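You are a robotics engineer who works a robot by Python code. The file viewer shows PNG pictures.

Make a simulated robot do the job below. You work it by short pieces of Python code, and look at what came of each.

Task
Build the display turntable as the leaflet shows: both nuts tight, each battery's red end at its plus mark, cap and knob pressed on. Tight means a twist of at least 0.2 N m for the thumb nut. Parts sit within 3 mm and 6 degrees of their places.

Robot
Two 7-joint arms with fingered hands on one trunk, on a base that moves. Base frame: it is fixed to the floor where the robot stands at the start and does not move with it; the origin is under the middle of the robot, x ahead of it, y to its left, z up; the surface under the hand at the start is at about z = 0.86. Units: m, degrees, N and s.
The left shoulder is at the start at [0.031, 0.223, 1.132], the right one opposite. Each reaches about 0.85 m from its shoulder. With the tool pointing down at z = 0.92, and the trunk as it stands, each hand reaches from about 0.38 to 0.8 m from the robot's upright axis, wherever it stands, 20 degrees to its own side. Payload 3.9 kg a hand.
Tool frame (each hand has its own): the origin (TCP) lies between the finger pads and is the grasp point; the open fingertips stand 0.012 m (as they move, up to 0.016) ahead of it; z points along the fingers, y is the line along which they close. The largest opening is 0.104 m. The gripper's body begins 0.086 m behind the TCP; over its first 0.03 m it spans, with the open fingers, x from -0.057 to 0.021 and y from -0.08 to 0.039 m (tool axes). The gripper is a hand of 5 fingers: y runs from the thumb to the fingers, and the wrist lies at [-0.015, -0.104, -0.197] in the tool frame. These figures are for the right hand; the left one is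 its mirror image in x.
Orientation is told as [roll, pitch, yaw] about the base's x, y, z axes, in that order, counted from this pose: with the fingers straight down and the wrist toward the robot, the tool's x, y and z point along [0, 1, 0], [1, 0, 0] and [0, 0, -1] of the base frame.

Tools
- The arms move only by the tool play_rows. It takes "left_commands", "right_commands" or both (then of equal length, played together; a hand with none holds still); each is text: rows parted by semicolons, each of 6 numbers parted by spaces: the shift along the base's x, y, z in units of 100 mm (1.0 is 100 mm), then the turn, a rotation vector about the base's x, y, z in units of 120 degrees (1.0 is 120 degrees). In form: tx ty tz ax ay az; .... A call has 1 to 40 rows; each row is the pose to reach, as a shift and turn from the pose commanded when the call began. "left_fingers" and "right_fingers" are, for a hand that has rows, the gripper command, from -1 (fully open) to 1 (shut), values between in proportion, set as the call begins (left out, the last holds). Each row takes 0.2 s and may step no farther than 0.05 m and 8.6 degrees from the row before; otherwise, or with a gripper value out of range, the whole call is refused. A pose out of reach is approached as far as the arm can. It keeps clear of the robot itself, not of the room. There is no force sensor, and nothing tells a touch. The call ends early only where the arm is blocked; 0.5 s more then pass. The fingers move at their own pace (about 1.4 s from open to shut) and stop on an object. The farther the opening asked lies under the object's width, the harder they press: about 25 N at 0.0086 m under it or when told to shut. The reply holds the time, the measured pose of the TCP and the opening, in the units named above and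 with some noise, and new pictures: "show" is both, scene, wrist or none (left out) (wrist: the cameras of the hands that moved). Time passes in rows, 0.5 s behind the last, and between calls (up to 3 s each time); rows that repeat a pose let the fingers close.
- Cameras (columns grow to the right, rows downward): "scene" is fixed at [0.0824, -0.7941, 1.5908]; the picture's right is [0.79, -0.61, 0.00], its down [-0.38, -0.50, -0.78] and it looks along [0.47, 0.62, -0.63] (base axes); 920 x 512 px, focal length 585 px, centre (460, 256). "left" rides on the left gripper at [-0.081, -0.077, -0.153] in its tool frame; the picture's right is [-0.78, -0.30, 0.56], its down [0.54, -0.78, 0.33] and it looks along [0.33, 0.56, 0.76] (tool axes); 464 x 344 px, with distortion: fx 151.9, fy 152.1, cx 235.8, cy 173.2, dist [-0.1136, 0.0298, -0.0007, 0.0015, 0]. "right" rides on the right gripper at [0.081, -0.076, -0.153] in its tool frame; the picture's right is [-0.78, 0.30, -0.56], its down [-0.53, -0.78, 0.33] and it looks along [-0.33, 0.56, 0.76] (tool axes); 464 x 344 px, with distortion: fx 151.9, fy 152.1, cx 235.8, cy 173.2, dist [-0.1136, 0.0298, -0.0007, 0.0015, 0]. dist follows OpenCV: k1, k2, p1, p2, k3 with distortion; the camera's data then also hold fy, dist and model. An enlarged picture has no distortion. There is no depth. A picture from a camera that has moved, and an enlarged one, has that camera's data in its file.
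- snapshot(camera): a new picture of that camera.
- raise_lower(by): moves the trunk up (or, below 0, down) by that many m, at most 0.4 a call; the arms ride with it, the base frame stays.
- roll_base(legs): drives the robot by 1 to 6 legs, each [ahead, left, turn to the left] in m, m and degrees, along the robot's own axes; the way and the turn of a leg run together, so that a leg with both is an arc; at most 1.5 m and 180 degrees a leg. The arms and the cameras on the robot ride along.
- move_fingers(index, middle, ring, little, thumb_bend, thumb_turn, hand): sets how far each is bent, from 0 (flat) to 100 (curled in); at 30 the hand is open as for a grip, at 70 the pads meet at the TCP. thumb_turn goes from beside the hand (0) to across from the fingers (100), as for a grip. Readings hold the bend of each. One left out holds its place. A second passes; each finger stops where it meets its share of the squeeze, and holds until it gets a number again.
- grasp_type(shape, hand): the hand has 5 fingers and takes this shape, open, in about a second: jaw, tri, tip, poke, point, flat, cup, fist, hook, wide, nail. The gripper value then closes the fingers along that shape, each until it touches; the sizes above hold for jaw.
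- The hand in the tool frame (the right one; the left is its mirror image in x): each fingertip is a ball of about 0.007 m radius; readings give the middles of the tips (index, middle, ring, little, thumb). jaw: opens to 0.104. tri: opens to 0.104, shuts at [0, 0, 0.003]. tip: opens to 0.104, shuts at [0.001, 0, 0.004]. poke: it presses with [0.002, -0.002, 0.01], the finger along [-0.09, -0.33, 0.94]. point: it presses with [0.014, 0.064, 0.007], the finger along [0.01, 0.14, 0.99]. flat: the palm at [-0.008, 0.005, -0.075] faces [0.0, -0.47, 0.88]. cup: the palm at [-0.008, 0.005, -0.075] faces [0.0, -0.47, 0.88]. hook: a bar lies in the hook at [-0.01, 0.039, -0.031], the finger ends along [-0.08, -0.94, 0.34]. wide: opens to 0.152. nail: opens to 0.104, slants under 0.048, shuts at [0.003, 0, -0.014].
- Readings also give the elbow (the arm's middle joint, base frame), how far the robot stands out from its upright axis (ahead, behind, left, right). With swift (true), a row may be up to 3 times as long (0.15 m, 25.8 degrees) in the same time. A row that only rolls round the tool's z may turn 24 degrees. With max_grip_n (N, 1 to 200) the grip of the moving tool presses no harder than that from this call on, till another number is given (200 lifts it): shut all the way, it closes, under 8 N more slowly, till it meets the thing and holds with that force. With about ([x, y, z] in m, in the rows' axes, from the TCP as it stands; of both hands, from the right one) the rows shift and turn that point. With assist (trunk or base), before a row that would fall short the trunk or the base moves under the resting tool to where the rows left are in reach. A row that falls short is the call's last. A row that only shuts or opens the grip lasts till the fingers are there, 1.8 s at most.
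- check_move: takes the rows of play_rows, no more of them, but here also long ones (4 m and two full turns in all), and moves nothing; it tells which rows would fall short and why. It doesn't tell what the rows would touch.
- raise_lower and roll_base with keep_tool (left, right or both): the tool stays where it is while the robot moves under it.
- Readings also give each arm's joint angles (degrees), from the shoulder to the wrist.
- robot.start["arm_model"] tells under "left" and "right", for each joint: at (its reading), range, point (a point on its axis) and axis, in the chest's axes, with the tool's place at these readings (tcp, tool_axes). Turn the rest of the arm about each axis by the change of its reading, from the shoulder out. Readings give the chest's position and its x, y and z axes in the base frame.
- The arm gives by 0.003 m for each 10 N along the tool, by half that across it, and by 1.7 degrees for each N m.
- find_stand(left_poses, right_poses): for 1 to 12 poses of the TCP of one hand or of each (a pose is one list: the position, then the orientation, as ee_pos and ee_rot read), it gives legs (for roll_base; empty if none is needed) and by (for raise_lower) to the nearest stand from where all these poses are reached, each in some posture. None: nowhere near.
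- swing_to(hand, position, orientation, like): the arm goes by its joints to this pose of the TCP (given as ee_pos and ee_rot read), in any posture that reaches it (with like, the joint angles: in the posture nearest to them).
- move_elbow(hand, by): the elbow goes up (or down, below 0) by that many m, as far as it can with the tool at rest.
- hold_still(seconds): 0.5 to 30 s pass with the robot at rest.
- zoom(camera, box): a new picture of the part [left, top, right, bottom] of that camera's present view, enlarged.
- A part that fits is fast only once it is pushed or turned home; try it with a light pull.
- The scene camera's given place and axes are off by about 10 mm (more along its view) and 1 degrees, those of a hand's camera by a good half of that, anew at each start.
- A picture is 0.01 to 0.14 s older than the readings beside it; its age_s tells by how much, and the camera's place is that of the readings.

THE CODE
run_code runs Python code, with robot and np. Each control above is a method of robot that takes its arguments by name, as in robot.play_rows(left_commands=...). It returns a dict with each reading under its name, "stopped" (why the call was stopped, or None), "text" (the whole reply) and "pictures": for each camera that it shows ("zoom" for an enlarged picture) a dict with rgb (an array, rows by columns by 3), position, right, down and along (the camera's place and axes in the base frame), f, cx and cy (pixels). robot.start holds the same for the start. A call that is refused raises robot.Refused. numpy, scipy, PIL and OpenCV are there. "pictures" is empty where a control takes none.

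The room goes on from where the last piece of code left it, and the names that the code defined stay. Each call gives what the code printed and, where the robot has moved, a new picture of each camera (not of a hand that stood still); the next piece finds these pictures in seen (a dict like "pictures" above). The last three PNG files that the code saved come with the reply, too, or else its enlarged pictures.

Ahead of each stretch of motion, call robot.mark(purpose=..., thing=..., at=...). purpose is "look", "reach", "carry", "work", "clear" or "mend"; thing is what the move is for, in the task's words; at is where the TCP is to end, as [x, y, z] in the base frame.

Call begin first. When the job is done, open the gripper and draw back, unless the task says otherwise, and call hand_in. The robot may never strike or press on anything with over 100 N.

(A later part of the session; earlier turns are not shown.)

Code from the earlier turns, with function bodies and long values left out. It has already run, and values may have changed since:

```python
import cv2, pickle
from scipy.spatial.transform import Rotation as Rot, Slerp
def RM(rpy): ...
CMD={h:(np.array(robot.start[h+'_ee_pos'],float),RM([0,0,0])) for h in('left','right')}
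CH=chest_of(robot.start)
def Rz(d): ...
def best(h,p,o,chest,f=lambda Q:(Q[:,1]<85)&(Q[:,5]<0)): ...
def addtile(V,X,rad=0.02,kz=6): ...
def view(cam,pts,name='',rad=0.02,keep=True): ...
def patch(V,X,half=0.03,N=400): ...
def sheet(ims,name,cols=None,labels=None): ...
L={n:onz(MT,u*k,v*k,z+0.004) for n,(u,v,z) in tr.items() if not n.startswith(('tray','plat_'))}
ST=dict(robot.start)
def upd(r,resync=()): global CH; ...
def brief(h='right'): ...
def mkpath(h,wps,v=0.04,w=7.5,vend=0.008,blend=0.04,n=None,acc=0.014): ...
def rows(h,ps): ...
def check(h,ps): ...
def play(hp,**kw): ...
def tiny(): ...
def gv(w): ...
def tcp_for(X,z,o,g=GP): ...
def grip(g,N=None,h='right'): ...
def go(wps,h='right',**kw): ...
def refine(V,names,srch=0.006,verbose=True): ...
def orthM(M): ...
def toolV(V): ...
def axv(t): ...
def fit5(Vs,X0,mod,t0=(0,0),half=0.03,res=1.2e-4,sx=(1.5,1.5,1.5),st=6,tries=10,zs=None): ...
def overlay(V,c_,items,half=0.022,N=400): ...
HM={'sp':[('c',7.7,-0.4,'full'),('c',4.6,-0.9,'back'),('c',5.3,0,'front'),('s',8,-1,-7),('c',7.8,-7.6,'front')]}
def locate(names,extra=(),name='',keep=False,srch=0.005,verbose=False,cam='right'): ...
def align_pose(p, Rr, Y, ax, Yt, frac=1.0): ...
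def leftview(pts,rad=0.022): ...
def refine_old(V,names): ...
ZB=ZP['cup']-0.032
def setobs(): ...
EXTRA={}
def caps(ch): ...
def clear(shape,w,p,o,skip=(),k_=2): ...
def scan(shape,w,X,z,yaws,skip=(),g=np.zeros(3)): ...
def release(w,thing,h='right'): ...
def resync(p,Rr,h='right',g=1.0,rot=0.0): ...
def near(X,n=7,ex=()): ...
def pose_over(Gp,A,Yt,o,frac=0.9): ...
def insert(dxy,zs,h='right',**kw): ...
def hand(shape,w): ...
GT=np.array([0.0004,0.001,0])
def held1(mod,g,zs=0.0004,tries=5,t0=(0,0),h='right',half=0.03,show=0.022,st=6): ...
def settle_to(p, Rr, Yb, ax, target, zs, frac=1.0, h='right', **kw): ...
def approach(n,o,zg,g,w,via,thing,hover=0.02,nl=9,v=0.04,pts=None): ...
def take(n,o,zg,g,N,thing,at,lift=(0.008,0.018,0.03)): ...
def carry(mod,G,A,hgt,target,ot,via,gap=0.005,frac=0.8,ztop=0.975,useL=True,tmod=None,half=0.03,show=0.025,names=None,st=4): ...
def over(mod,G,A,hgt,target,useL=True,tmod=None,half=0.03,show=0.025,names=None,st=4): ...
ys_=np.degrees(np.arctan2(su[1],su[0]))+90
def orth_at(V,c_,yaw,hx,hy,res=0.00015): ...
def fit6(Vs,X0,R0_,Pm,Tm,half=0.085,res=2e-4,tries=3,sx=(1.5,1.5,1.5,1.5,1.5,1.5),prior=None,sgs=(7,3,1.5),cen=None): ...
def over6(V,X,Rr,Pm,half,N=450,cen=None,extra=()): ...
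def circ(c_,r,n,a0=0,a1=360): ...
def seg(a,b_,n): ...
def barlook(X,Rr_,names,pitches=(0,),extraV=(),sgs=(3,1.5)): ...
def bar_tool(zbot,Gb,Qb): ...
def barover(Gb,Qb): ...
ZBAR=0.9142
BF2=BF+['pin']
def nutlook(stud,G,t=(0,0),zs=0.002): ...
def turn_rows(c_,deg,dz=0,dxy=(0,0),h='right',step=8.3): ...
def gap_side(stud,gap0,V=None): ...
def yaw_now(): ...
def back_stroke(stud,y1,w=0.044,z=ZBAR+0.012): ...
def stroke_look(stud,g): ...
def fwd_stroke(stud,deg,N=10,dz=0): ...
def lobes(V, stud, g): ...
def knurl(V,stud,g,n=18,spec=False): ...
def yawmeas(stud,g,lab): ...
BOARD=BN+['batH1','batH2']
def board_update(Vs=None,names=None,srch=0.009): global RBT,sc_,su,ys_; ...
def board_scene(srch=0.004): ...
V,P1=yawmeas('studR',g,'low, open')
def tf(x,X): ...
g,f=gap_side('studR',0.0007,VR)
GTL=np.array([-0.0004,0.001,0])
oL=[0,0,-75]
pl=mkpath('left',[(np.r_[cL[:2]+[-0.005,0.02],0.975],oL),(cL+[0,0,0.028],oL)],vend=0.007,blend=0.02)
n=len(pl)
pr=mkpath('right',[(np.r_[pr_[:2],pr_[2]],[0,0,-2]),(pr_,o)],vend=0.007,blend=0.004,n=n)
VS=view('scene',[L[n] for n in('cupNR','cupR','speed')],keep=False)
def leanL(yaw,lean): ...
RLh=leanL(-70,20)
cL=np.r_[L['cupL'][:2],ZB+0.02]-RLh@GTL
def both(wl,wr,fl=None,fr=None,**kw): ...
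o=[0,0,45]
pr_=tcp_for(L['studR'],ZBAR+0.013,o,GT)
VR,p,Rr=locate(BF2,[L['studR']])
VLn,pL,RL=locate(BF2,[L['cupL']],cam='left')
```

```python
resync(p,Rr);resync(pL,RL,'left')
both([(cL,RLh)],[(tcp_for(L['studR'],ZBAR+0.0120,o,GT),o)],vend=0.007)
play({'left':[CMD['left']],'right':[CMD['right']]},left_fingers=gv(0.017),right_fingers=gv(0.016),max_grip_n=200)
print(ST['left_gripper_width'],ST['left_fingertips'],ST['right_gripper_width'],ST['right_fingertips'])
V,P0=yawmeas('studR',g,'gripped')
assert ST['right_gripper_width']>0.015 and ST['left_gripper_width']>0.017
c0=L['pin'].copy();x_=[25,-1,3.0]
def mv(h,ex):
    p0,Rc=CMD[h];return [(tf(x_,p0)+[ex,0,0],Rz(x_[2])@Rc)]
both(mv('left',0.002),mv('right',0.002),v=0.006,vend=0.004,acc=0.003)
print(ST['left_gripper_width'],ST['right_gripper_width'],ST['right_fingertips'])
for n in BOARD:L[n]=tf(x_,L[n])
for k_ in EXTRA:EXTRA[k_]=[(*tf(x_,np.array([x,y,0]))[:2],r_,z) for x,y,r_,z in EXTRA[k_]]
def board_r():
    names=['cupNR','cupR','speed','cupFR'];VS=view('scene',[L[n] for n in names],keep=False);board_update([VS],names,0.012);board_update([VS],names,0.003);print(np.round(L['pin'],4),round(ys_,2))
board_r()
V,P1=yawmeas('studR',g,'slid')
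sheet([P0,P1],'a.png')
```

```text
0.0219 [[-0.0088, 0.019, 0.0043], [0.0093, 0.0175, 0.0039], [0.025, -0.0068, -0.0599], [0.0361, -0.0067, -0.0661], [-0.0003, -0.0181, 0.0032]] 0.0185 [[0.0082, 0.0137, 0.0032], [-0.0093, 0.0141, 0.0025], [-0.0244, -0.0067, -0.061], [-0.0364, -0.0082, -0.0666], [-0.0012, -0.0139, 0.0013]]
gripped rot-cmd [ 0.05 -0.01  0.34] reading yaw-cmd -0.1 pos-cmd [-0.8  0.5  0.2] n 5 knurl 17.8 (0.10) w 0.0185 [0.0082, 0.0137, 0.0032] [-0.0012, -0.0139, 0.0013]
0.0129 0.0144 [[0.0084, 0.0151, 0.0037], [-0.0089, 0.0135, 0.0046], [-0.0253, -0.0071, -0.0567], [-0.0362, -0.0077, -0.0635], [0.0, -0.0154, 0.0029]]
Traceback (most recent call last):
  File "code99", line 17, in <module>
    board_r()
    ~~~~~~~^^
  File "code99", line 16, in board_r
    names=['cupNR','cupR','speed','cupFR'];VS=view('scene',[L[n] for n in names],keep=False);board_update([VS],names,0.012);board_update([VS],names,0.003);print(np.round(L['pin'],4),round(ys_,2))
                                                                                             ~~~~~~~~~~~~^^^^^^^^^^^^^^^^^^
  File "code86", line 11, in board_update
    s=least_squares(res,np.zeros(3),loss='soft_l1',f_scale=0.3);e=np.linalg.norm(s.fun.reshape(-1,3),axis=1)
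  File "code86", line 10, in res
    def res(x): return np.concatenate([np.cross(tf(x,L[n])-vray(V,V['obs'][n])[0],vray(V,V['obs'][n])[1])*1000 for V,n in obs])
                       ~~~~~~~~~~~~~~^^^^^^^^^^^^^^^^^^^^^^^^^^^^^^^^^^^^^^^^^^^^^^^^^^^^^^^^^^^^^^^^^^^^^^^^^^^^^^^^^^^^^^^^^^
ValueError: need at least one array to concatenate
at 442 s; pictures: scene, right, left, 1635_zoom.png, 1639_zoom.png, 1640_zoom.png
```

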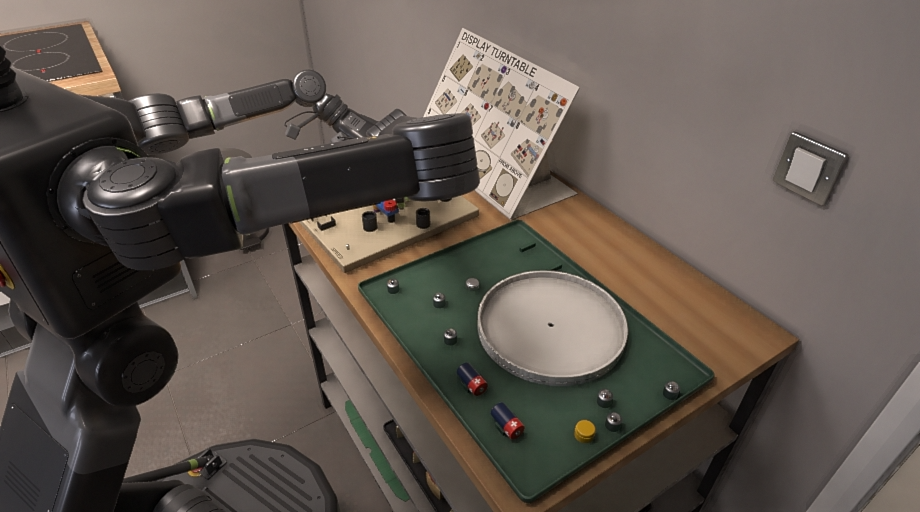

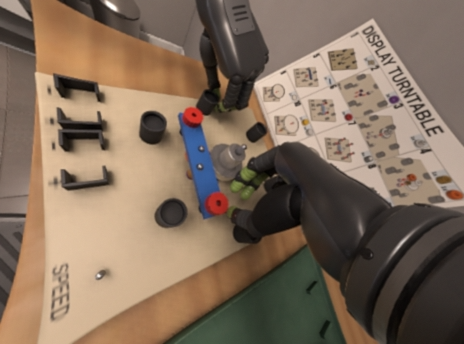

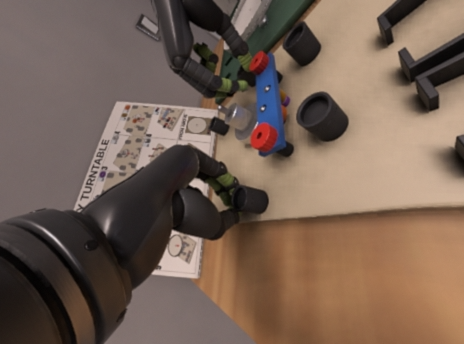

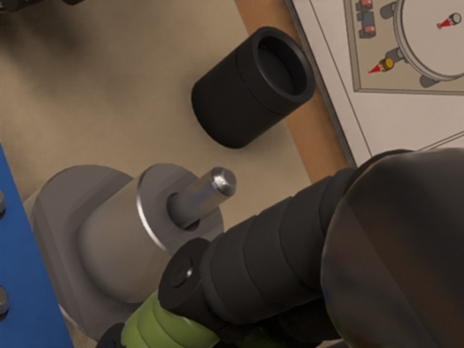

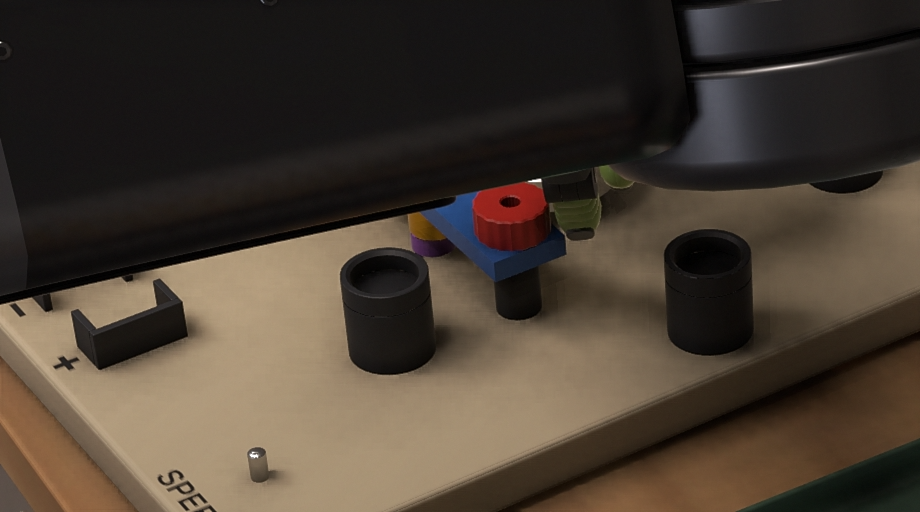

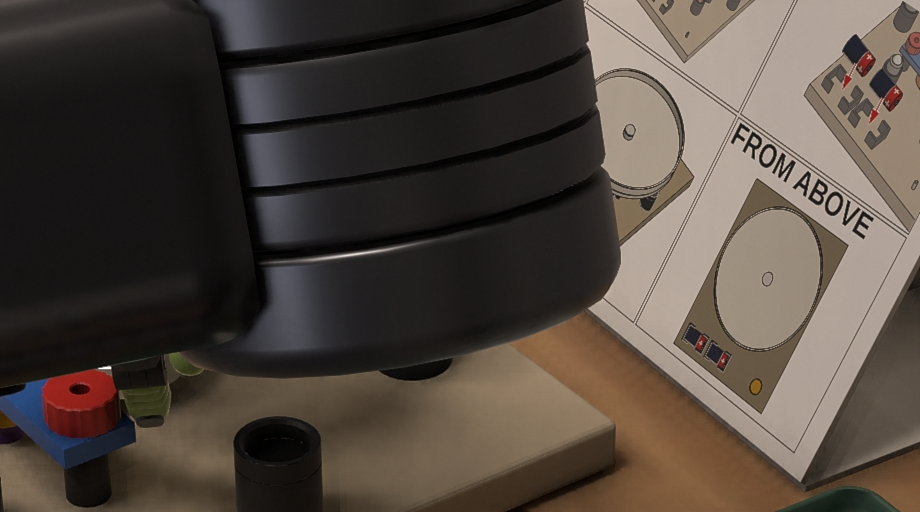

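```python
def tfi(x,X): return c0+Rz(-x[2])@(X-[x[0]/1000,x[1]/1000,0]-c0)
for n in BOARD:L[n]=tfi(x_,L[n])
for k_ in EXTRA:EXTRA[k_]=[(*tfi(x_,np.array([x,y,0]))[:2],r_,z) for x,y,r_,z in EXTRA[k_]]
board_r()
robot.mark(purpose='clear',thing='base board',at=[0.53,0.445,0.99])
o=[0,0,45];pr_=tcp_for(L['studR'],ZBAR+0.0120,o,GT);pR=CMD['right'][0];pL0=CMD['left'][0]
PARK=([0.525,0.45,0.99],[0,0,-42])
both([(pL0+[0.003,0,0.05],CMD['left'][1]),([0.56,0.37,1.0],[0,-5,-52]),PARK],[(pR+[0.001,0,0.018],CMD['right'][1]),(pr_+[0,0,0.018],o)],fl=gv(0.03),vend=0.008,blend=0.008)
robot.mark(purpose='reach',thing='second nut',at=pr_.tolist())
grip(gv(0.036));board_r()
VR,p,Rr=locate(BF2,[L['studR']]);resync(p,Rr)
go([(tcp_for(L['studR'],ZBAR+0.0119,o,GT),o)],vend=0.006)
V,P0=yawmeas('studR',g,'open');g,f=gap_side('studR',0.0007,V);print(g)
sheet([P0],'a.png')
```

```text
board moved [ 3.34  0.32 -0.52] {'scene': (3, 0.08)}
board moved [ 0.05 -0.1  -0.02] {'scene': (3, 0.09)}
[0.6048 0.1428 0.9498] -0.11
board moved [ 0.03 -0.06 -0.02] {'scene': (3, 0.06)}
board moved [-0.    0.   -0.01] {'scene': (3, 0.06)}
[0.6048 0.1428 0.9498] -0.14
cam [0.5592 0.0846 0.9446] [-0.1 -0.1 45.1] - cmd [1.1 0.9 0.4] n 6
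open rot-cmd [0.12 0.01 0.16] reading yaw-cmd 0.1 pos-cmd [-0.5  0.4  0.4] n 6 knurl 18.1 (0.16) w 0.0341 [0.0089, 0.0251, 0.0042] [0.0005, -0.0263, 0.0031]
0.0009544110764038161
at 448 s; pictures: scene, right, left, a.png
```

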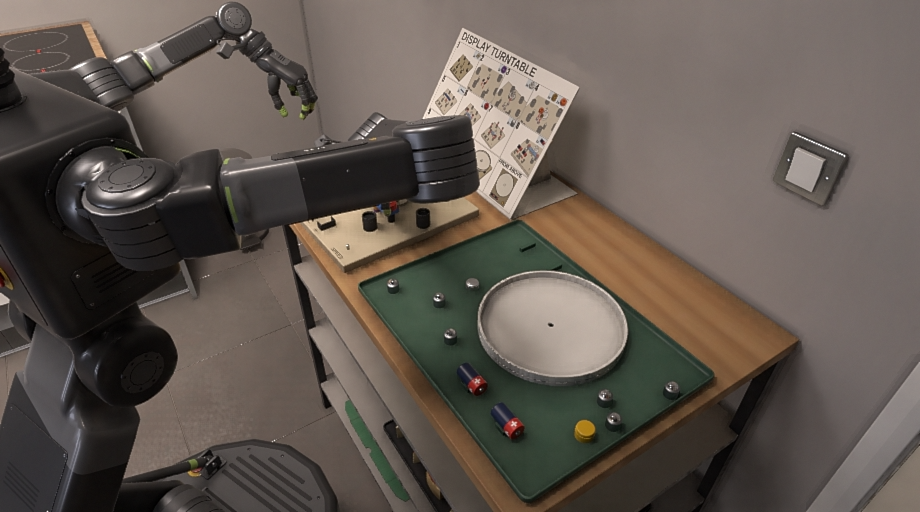

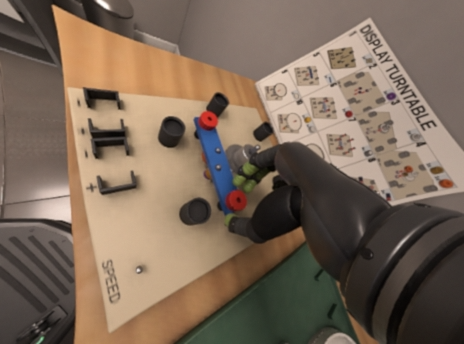

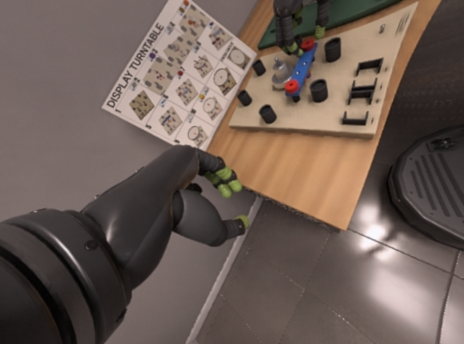

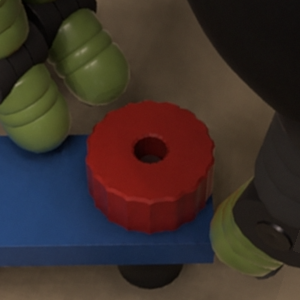

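```python
def heights(V=None):
    VL=leftview([L['studL'],L['studR']]);refine(VL,[n for n in BF2 if not n.startswith('post')],verbose=False);out=[]
    for W in([V] if V else [])+[VL]:
        for s_ in('studL','studR'):
            addtile(W,L[s_]);gg,f=gap_side(s_,0.0007,W);out.append('%s %s %.2f (q %.2f)'%(W['cam'],s_,gg*1000,f['q']))
    print(out)
heights(V)
robot.mark(purpose='work',thing='second nut',at=CMD['right'][0].tolist())
grip(gv(0.016));V,P0=yawmeas('studR',g,'gripped');Ps=[P0]
for dg in(27,27,27):
    p0,Rc=CMD['right'];play({'right':turn_rows(p0+Rc@GT,-dg,step=8)});V,Pb=yawmeas('studR',g,'twisted');Ps.append(Pb)
    if ST['right_gripper_width']<0.0155:break
sheet(Ps,'a.png')
```

```text
too few []
['right studL 0.82 (q 0.91)', 'right studR 0.95 (q 0.83)', 'left studL -0.67 (q 0.11)', 'left studR -1.55 (q 0.16)']
gripped rot-cmd [ 0.16 -0.11  0.16] reading yaw-cmd 0.1 pos-cmd [-0.2 -0.   0.2] n 6 knurl 17.4 (0.08) w 0.0163 [0.0093, 0.013, 0.0031] [-0.0001, -0.0136, 0.0026]
twisted rot-cmd [ 0.09  0.01 -0.3 ] reading yaw-cmd -0.3 pos-cmd [-0.3  0.4  0.5] n 6 knurl 1.0 (0.12) w 0.015 [0.0091, 0.0148, 0.004] [-0.0008, -0.0151, 0.0025]
at 451 s; pictures: scene, right, a.png
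```

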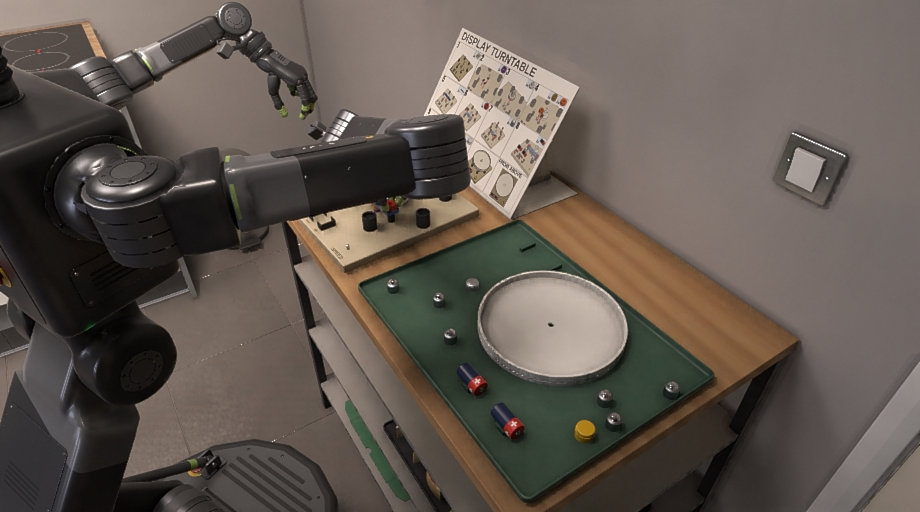

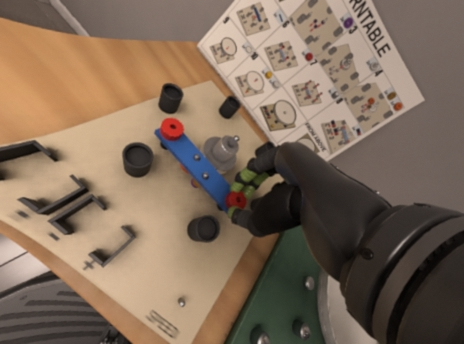

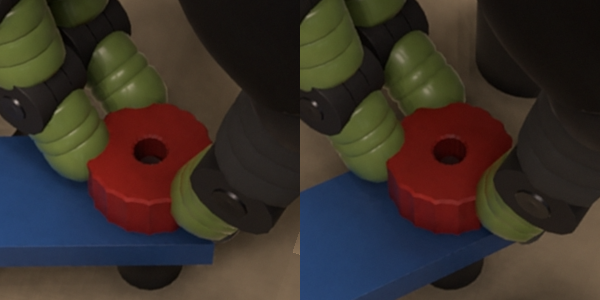

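```python
VLP=view('left',[],keep=False);refine(VLP,[n for n in BF2 if not n.startswith('post')])
Ps=[]
for dg in(27,27):
    p0,Rc=CMD['right'];play({'right':turn_rows(p0+Rc@GT,-dg,step=8)});V,Pb=yawmeas('studR',g,'twisted');Ps.append(Pb)
    if ST['right_gripper_width']<0.0135:break
grip(gv(0.036));V,Pb=yawmeas('studR',g,'released');Ps.append(Pb);heights(V)
sheet(Ps,'a.png')
```

```text
left n 7 med 0.06 max 0.13 d [0.5 1.1 0.4] [ 0.08 -0.03 -0.1 ]
twisted rot-cmd [ 0.   -0.41 -0.29] reading yaw-cmd -0.3 pos-cmd [-0.2  0.8  0.3] n 6 knurl 17.9 (0.11) w 0.0147 [0.0091, 0.0148, 0.004] [0.0003, -0.0156, 0.0024]
twisted rot-cmd [-0.17  0.07 -0.33] reading yaw-cmd -0.4 pos-cmd [0.5 0.3 1.6] n 7 knurl 2.8 (0.13) w 0.0141 [0.0087, 0.013, 0.0033] [0.0004, -0.0161, 0.0023]
released rot-cmd [-0.26  0.09 -0.14] reading yaw-cmd -0.2 pos-cmd [-0.1  1.   0.6] n 6 knurl 2.1 (0.13) w 0.0328 [0.009, 0.0259, 0.0052] [-0.0005, -0.0262, 0.0035]
['right studL -3.78 (q 0.95)', 'right studR 1.77 (q 0.80)', 'left studL 0.91 (q 0.89)', 'left studR 0.88 (q 0.56)']
at 455 s; pictures: scene, right, a.png
```

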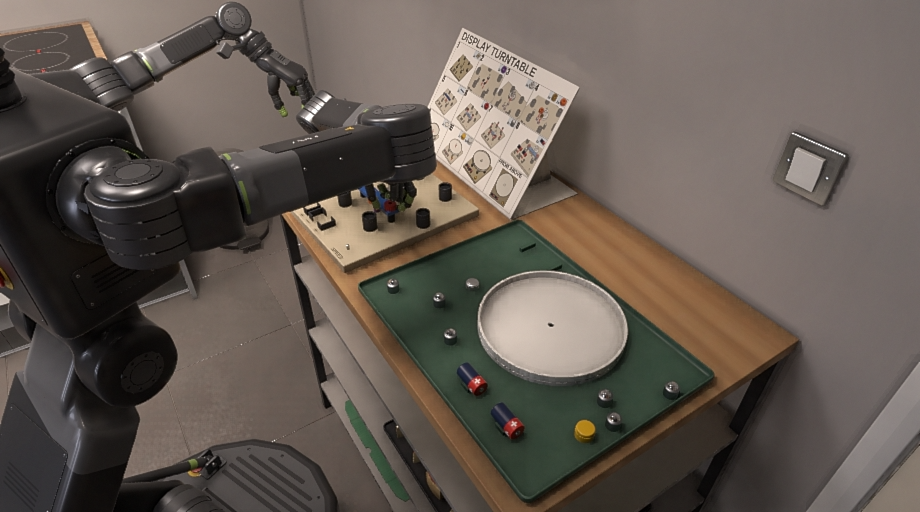

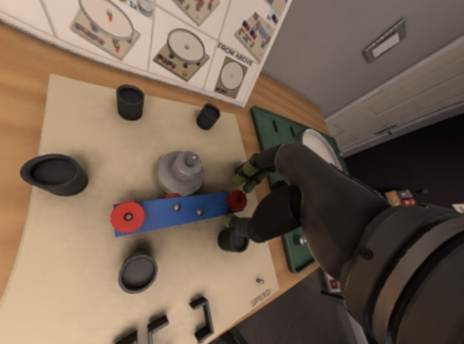

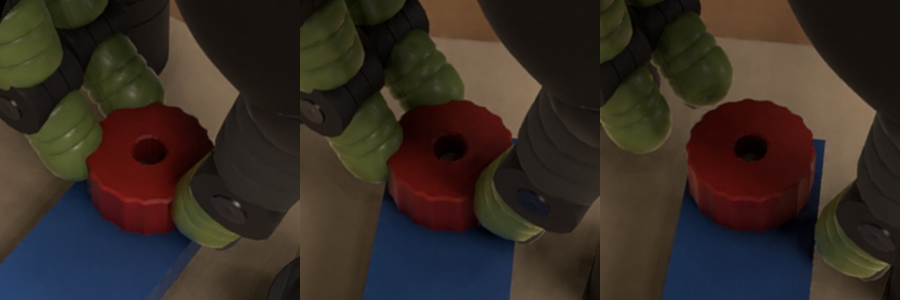

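```python
back_stroke('studR',45,0.038,ZBAR+0.0117);V,P0=yawmeas('studR',g,'open');Ps=[P0]
p,Rr=toolV(V);resync(p,Rr);play({'right':[(tcp_for(L['studR'],ZBAR+0.0117,[0,0,45],GT),CMD['right'][1])]*2},right_fingers=gv(0.011))
V,Pb=yawmeas('studR',g,'gripped');Ps.append(Pb)
for dg in(15,15,15,15):
    if ST['right_gripper_width']<0.011 or np.linalg.norm((toolV(V)[0]-CMD['right'][0])[:2])>0.0045:break
    p0,Rc=CMD['right'];play({'right':turn_rows(p0+Rc@GT,-dg,step=8)});V,Pb=yawmeas('studR',g,'twisted');Ps.append(Pb)
sheet(Ps,'a.png')
```

```text
open rot-cmd [ 0.31 -0.1  -0.12] reading yaw-cmd -0.1 pos-cmd [-0.1 -0.1  0.4] n 6 knurl 1.9 (0.13) w 0.0369 [0.0092, 0.0262, 0.0041] [-0.0006, -0.0272, 0.0031]
gripped rot-cmd [ 0.33 -0.17 -0.32] reading yaw-cmd -0.3 pos-cmd [ 2.  -2.8  0.5] n 6 knurl 8.9 (0.07) w 0.013 [0.0082, 0.0141, 0.0041] [-0.0028, -0.0124, 0.0017]
twisted rot-cmd [ 0.04 -0.5  -0.36] reading yaw-cmd -0.4 pos-cmd [ 1.9 -2.1  1.2] n 6 knurl 4.2 (0.05) w 0.0111 [0.0092, 0.0143, 0.0053] [-0.0017, -0.0155, 0.0029]
twisted rot-cmd [ 0.17 -0.46 -0.1 ] reading yaw-cmd -0.1 pos-cmd [ 0.7 -0.7  0.7] n 6 knurl 12.1 (0.13) w 0.0125 [0.0092, 0.0141, 0.0039] [-0.0017, -0.0155, 0.0029]
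twisted rot-cmd [-0.21 -0.23 -0.3 ] reading yaw-cmd -0.3 pos-cmd [0.6 0.5 1.3] n 7 knurl 9.7 (0.12) w 0.0113 [0.009, 0.0133, 0.0045] [-0.0016, -0.015, 0.0022]
twisted rot-cmd [-0.33 -0.04 -0.06] reading yaw-cmd -0.1 pos-cmd [-0.4 -0.3  1.5] n 6 knurl 18.5 (0.11) w 0.0099 [0.0094, 0.0138, 0.0036] [-0.0007, -0.0159, 0.0041]
at 464 s; pictures: scene, right, a.png
```

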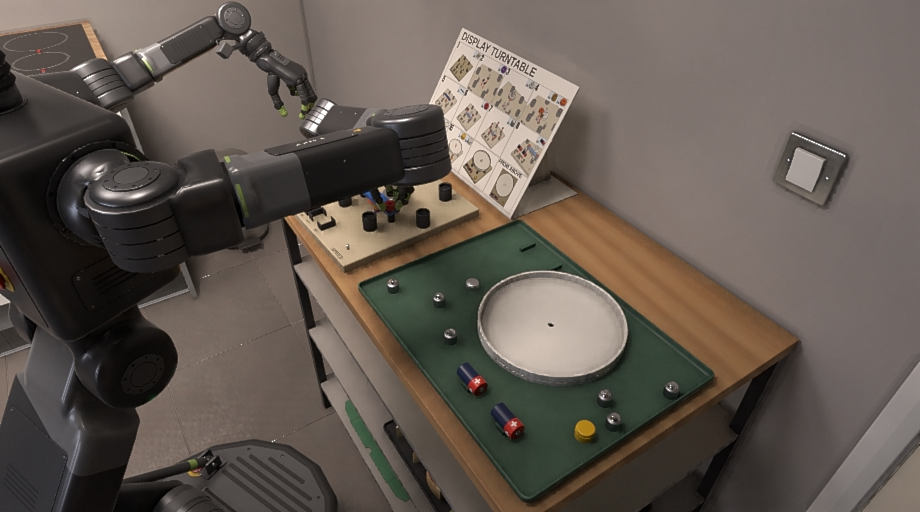

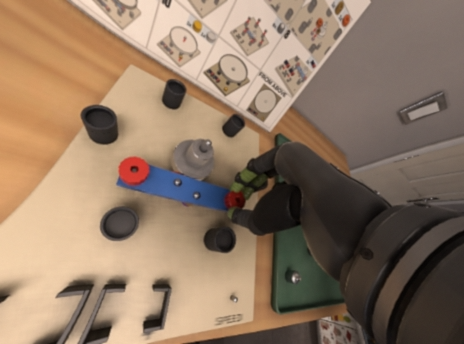

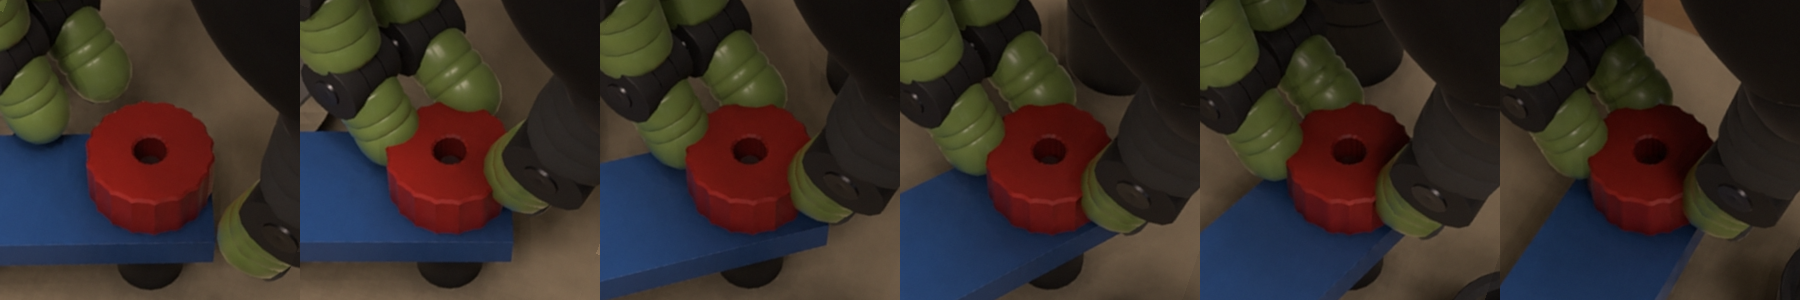

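```python
def firm(stud,y0,deg,w=0.011,z=0.0117,first=True,step=6):
    if first:
        back_stroke(stud,y0,0.038,ZBAR+z);V=view('right',[],keep=False);refine(V,BF2,verbose=False);resync(*toolV(V))
        play({'right':[(tcp_for(L[stud],ZBAR+z,[0,0,y0],GT),CMD['right'][1])]*2},right_fingers=gv(w))
    p0,Rc=CMD['right'];play({'right':turn_rows(p0+Rc@GT,-deg,step=step)});V1_,P1=yawmeas(stud,g,'twisted')
    grip(gv(0.036));V2_,P2=yawmeas(stud,g,'released')
    (p1,R1),(p2,R2)=toolV(V1_),toolV(V2_)
    print('   spring-back',np.round(np.degrees(Rot.from_matrix(R1@R2.T).as_rotvec()),2),'shift in tool',np.round(R2.T@(p1-p2)*1000,1));return [P1,P2]
Ps=firm('studR',0,22,first=False)
Ps+=firm('studR',40,75)
heights()
sheet(Ps,'a.png')
```

```text
twisted rot-cmd [-0.08  0.08 -0.26] reading yaw-cmd -0.4 pos-cmd [-0.3 -1.5  1.6] n 7 knurl 0.8 (0.12) w 0.0117 [0.0091, 0.0151, 0.0042] [-0.0018, -0.0149, 0.0034]
released rot-cmd [-0.03  0.11 -0.11] reading yaw-cmd -0.1 pos-cmd [0.2 1.  0.8] n 6 knurl 0.1 (0.08) w 0.0329 [0.0081, 0.0256, 0.0053] [0.0003, -0.026, 0.0026]
   spring-back [-0.05 -0.03 -0.15] shift in tool [-2.3  1.1 -0.8]
twisted rot-cmd [-0.41 -0.19 -0.35] reading yaw-cmd -0.4 pos-cmd [0.6 0.9 1.6] n 7 knurl 14.2 (0.19) w 0.0117 [0.0088, 0.0123, 0.0042] [-0.0008, -0.0137, 0.0033]
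released rot-cmd [-0.36  0.06 -0.1 ] reading yaw-cmd -0.1 pos-cmd [ 0.   1.4 -0.8] n 6 knurl 13.1 (0.11) w 0.0352 [0.0086, 0.0252, 0.0044] [0.0, -0.0271, 0.0029]
   spring-back [-0.05 -0.26 -0.24] shift in tool [-0.1  0.8 -2.4]
['left studL 0.85 (q 0.88)', 'left studR 0.83 (q 0.57)']
at 475 s; pictures: scene, right, a.png
```

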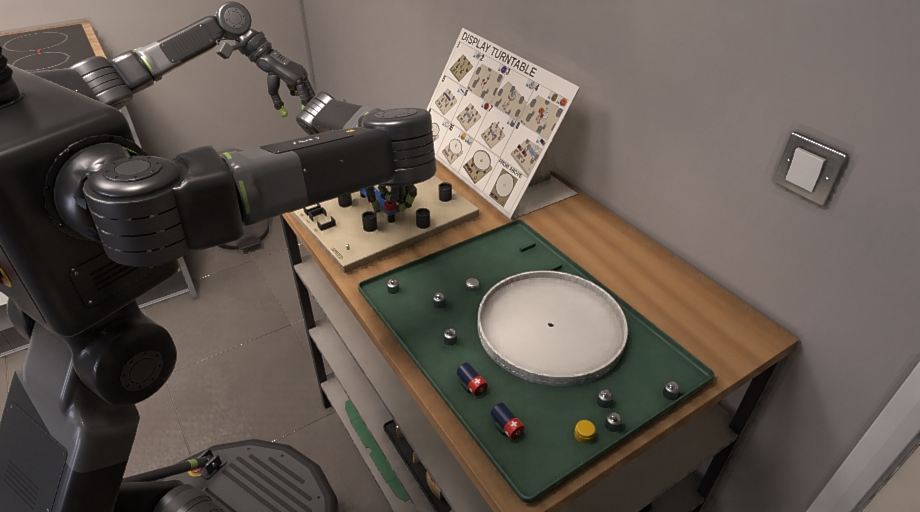

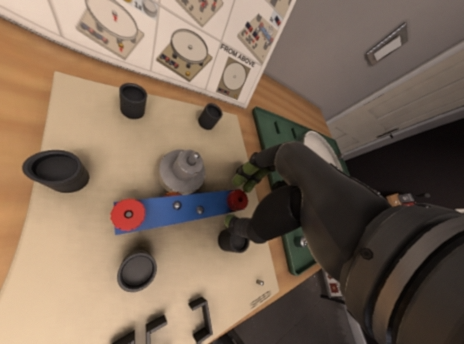

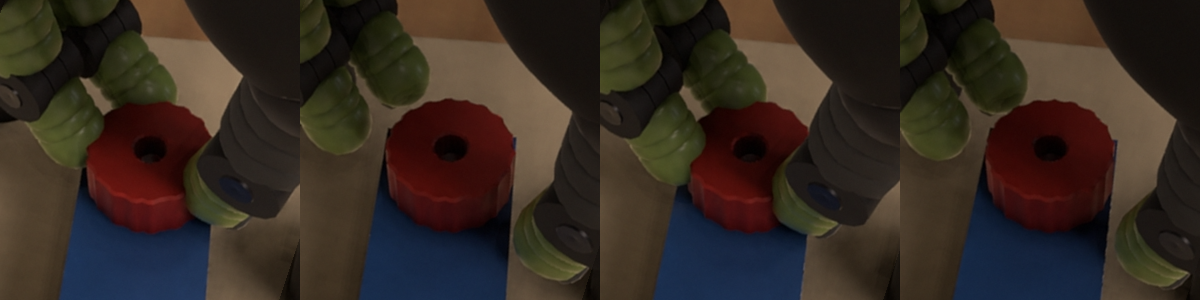

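```python
back_stroke('studR',40,0.038,ZBAR+0.0117);V,P0=yawmeas('studR',g,'open');resync(*toolV(V));I0=knurl(V,'studR',g)[2]
play({'right':[(tcp_for(L['studR'],ZBAR+0.0117,[0,0,40],GT),CMD['right'][1])]*2},right_fingers=gv(0.009))
p0,Rc=CMD['right'];CMD['right']=(p0-[0,0,0.0015],Rc);ps=turn_rows(p0+Rc@GT,-65,step=6);CMD['right']=(p0,Rc)
play({'right':ps});V1_,P1=yawmeas('studR',g,'twisted')
play({'right':[(CMD['right'][0]+[0,0,0.002],CMD['right'][1])]*2},right_fingers=gv(0.036));V2_,P2=yawmeas('studR',g,'released');I2=knurl(V2_,'studR',g)[2]
heights()
sheet([P0,P1,P2,cv2.resize(I0,(300,300)),cv2.resize(I2,(300,300))],'a.png')
```

```text
open rot-cmd [ 0.34 -0.16 -0.07] reading yaw-cmd -0.2 pos-cmd [ 0.6 -0.3 -0.4] n 6 knurl 14.0 (0.17) w 0.0377 [0.0091, 0.0268, 0.0036] [0.0, -0.0271, 0.0029]
twisted rot-cmd [-0.32  0.39 -0.38] reading yaw-cmd -0.4 pos-cmd [-3.3 -2.1  2.4] n 6 knurl 4.8 (0.22) w 0.0115 [0.0089, 0.0159, 0.0045] [-0.0036, -0.0112, 0.0019]
released rot-cmd [-0.21  0.35 -0.05] reading yaw-cmd -0.1 pos-cmd [-1.5  2.2  0.5] n 5 knurl 3.3 (0.13) w 0.0355 [0.0092, 0.0252, 0.0041] [-0.0006, -0.0259, 0.0038]
['left studL 0.85 (q 0.89)', 'left studR 0.87 (q 0.73)']
at 482 s; pictures: scene, right, a.png
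```

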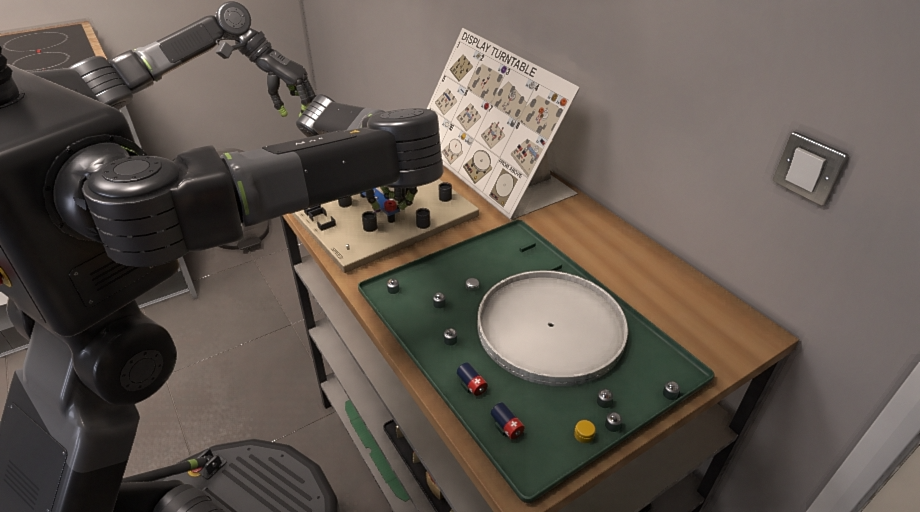

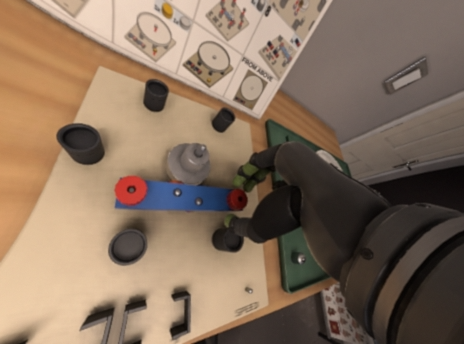

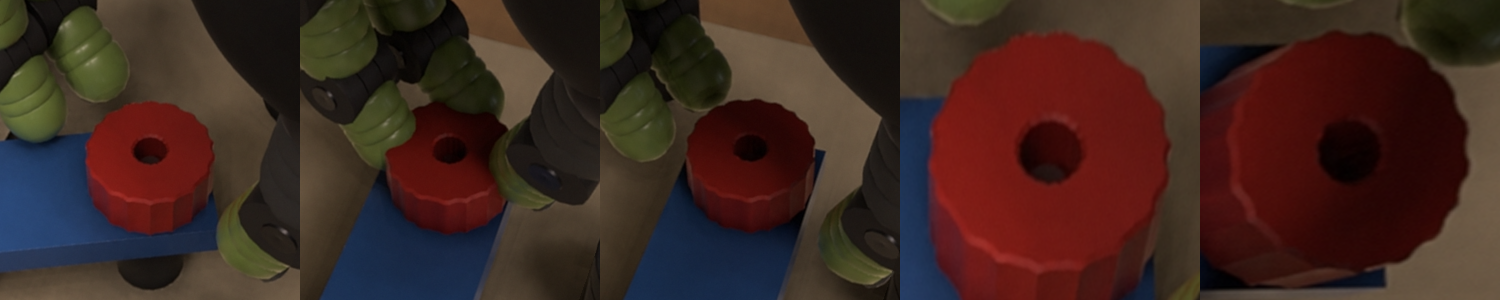

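```python
names=[n for n in BF2 if not n.startswith('post')]
VL=leftview([L['studL'],L['studR']]);refine(VL,names);VR=view('right',[L['studL'],L['studR']],keep=False);refine(VR,names)
VS=view('scene',[L['studL'],L['studR']],keep=False);refine(VS,names)
Ps=[]
for s_ in('studL','studR'):
    X=np.r_[L[s_][:2],ZBAR+0.012]
    Y,t,q=fit5([VR,VL,VS] if s_=='studR' else [VR,VL],X,[('c',12.8,-0.4,'full'),('c',3.5,0,'full'),('s',12.9,-1,-10),('c',12.8,-11.6,'front')],tries=4,sx=(.5,.5,.5),st=2)
    print(s_,'q %.2f'%q,np.round((Y-X)*1000,2),np.round(t,1))
    Ps+=[overlay(V,Y-[0,0,0.006],[(X,HM['nut'],(0,0))],half=0.02,N=330) for V in(VR,VL,VS)]
sheet(Ps,'a.png',3)
```

```text
left n 7 med 0.07 max 0.15 d [ 0.3  1.1 -0.7] [ 0.08 -0.11 -0.06]
right n 5 med 0.16 max 0.33 d [-1.1 -1.7 -0.2] [-0.27 -0.02 -0.24]
scene n 4 med 0.02 max 0.05 d [-0.1  0.2 -0.4] [0.   0.01 0.02]
studL q 0.94 [-0.3   0.    0.27] [ 0.  -0.1]
studR q 0.81 [ 0.07 -0.31  0.15] [0.3 0.5]
at 482 s; pictures: a.png
```

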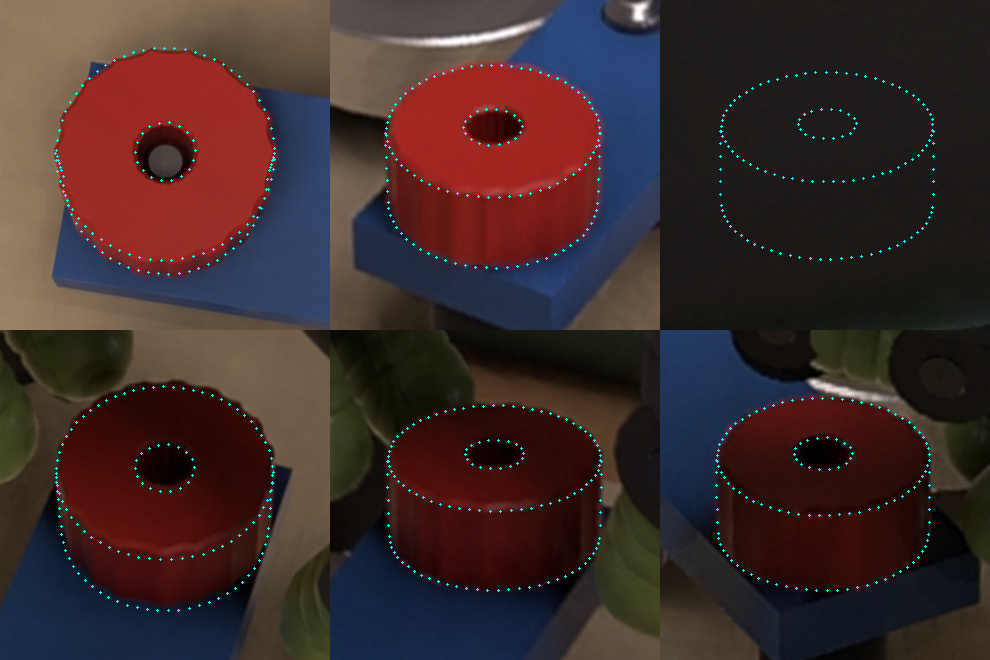

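```python
resync(*toolV(VR));o=[0,0,-20]
go([(tcp_for(L['studR'],ZBAR+0.0115,o,GT),o)],vend=0.006)
grip(gv(0.015));V,P0=yawmeas('studR',g,'gripped')
p0,Rc=CMD['right'];play({'right':[(p0+[0,0,z],Rc) for z in(0.002,0.004)]});V,P1=yawmeas('studR',g,'pulled')
VL=leftview([L['studR']]);refine(VL,names,verbose=False);VS=view('scene',[L['studR']],keep=False)
X=np.r_[L['studR'][:2],ZBAR+0.012]
sheet([overlay(V_,X-[0,0,0.006],[(X,HM['nut'],(0,0))],half=0.02,N=330) for V_ in(V,VL,VS)],'a.png',3)
```

```text
gripped rot-cmd [-0.07 -0.   -0.28] reading yaw-cmd -0.3 pos-cmd [-0.   0.1  0.5] n 6 knurl 12.4 (0.07) w 0.0161 [0.0082, 0.0129, 0.0028] [0.0009, -0.0145, 0.0024]
pulled rot-cmd [-0.03  0.08 -0.27] reading yaw-cmd -0.3 pos-cmd [ 0.6 -0.6 -1.3] n 6 knurl 15.4 (0.09) w 0.0145 [0.0087, 0.0128, 0.0036] [-0.0008, -0.0157, 0.0036]
at 485 s; pictures: scene, right, a.png
```

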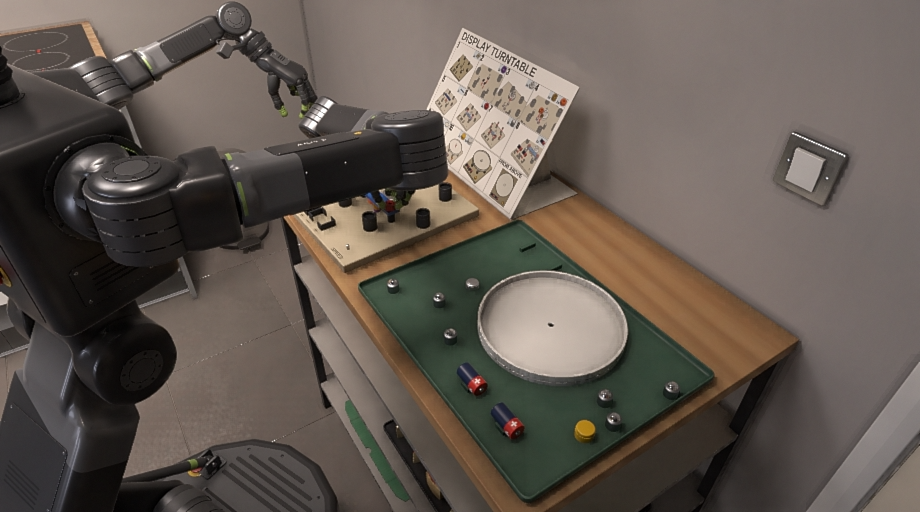

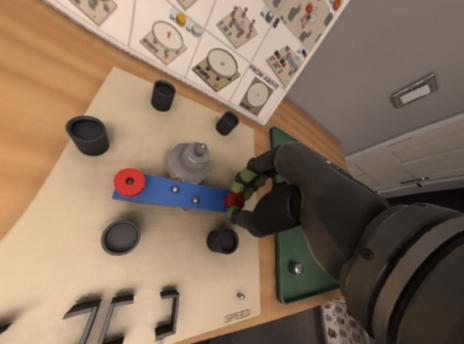

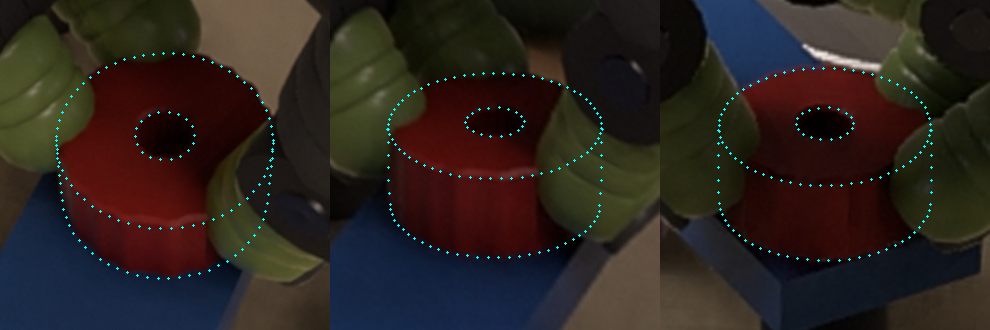

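```python
import inspect,time
from PIL import Image
r=robot.snapshot(camera='scene');Image.fromarray(r['pictures']['scene']['rgb']).resize((1380,768),Image.LANCZOS).save('s.png')
r=robot.snapshot(camera='left');Image.fromarray(r['pictures']['left']['rgb']).resize((928,688),Image.LANCZOS).save('l.png')
r=robot.snapshot(camera='right');Image.fromarray(r['pictures']['right']['rgb']).resize((928,688),Image.LANCZOS).save('r.png')
print(r['text'][:2500])
import glob;print(sorted(glob.glob('*.png')))
```

```text
taken
['a.png', 'b.png', 'base.png', 'c.png', 'l.png', 'l0.png', 'l1.png', 'l2.png', 'l3.png', 'leaf.png', 'none.png', 'r.png', 'rect.png', 'rect1.png', 'rect2.png', 's.png', 'tray.png']
at 485 s; pictures: s.png, l.png, r.png
```

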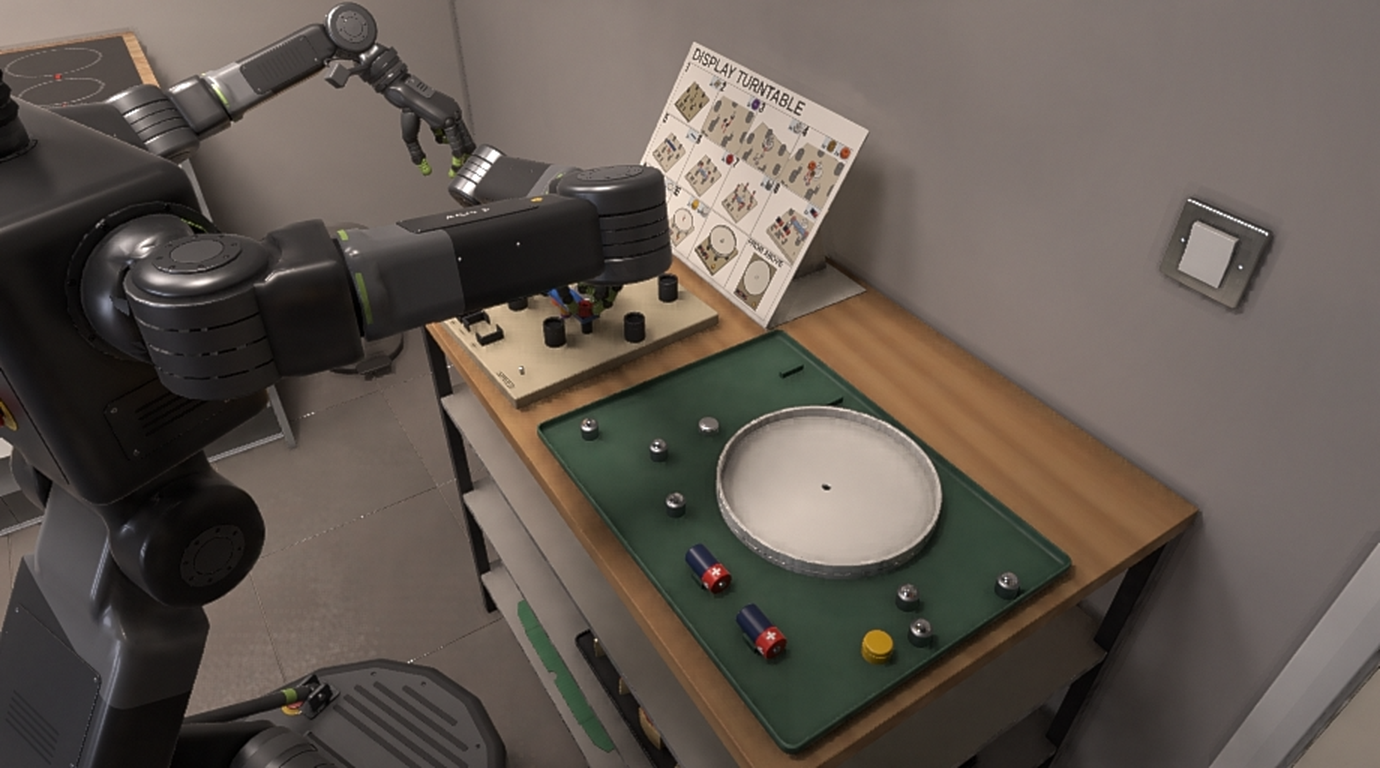

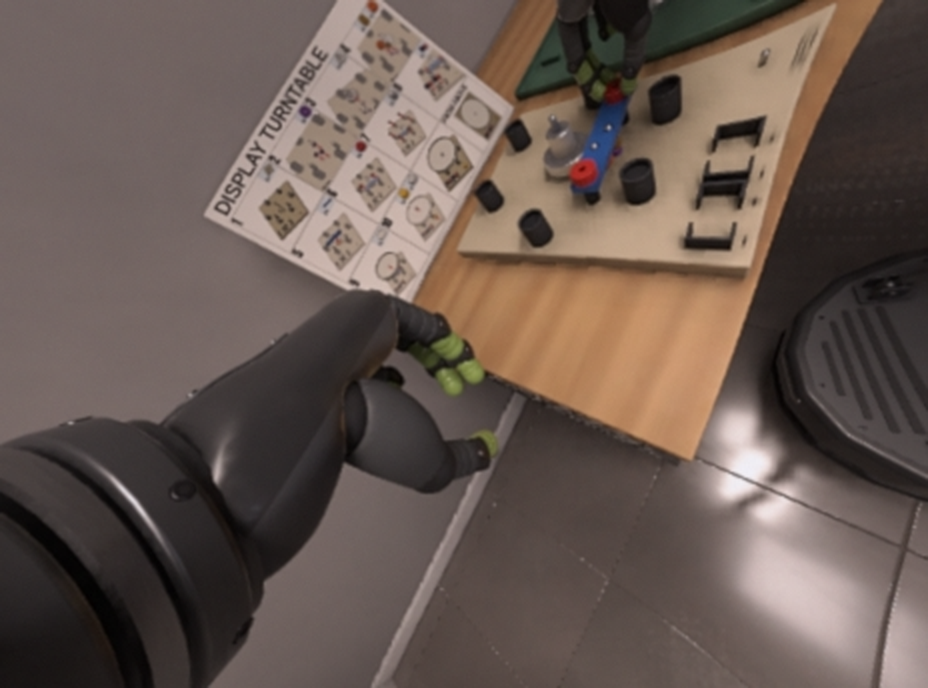

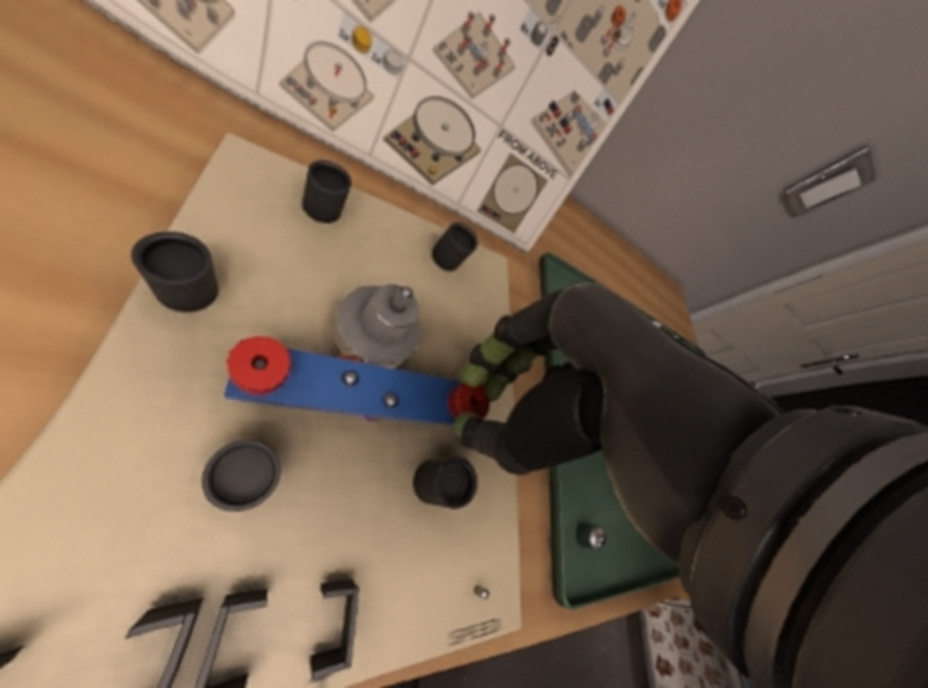

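```python
X=np.r_[L['studR'][:2],ZBAR+0.008]
VR=view('right',[X],keep=False);refine(VR,BF2,verbose=False)
VL=leftview([L['studL'],L['studR']]);refine(VL,[n for n in BF2 if not n.startswith('post')],verbose=False)
VS=view('scene',[X],keep=False)
ims=[patch(VR,X,0.035,460),patch(VL,X,0.035,460),patch(VS,X,0.035,460)]
sheet(ims,'a.png') if 'a' else None
print({k:ST[k] for k in ST if k.startswith('right')})
```

```text
{'right_ee_pos': [0.5592, 0.0831, 0.927], 'right_ee_rot': [0.1, -0.1, -20.3], 'right_gripper_width': 0.0145, 'right_shape': 'tri', 'right_bend': [65.0, 65.0, 99.0, 100.0, 64.0, 100.0], 'right_fingertips': [[0.0087, 0.0128, 0.0036], [-0.0092, 0.0124, 0.0035], [-0.0253, -0.0055, -0.0611], [-0.036, -0.008, -0.067], [-0.0008, -0.0157, 0.0036]], 'right_joint angles': [87.9, 27.4, -104.2, 99.0, 51.2, -91.2, 117.2], 'right_elbow': [0.4454, -0.1905, 1.2037], "right joints allow a turn about the tool's z of": [80.0, -80.0]}
at 485 s; pictures: a.png
```

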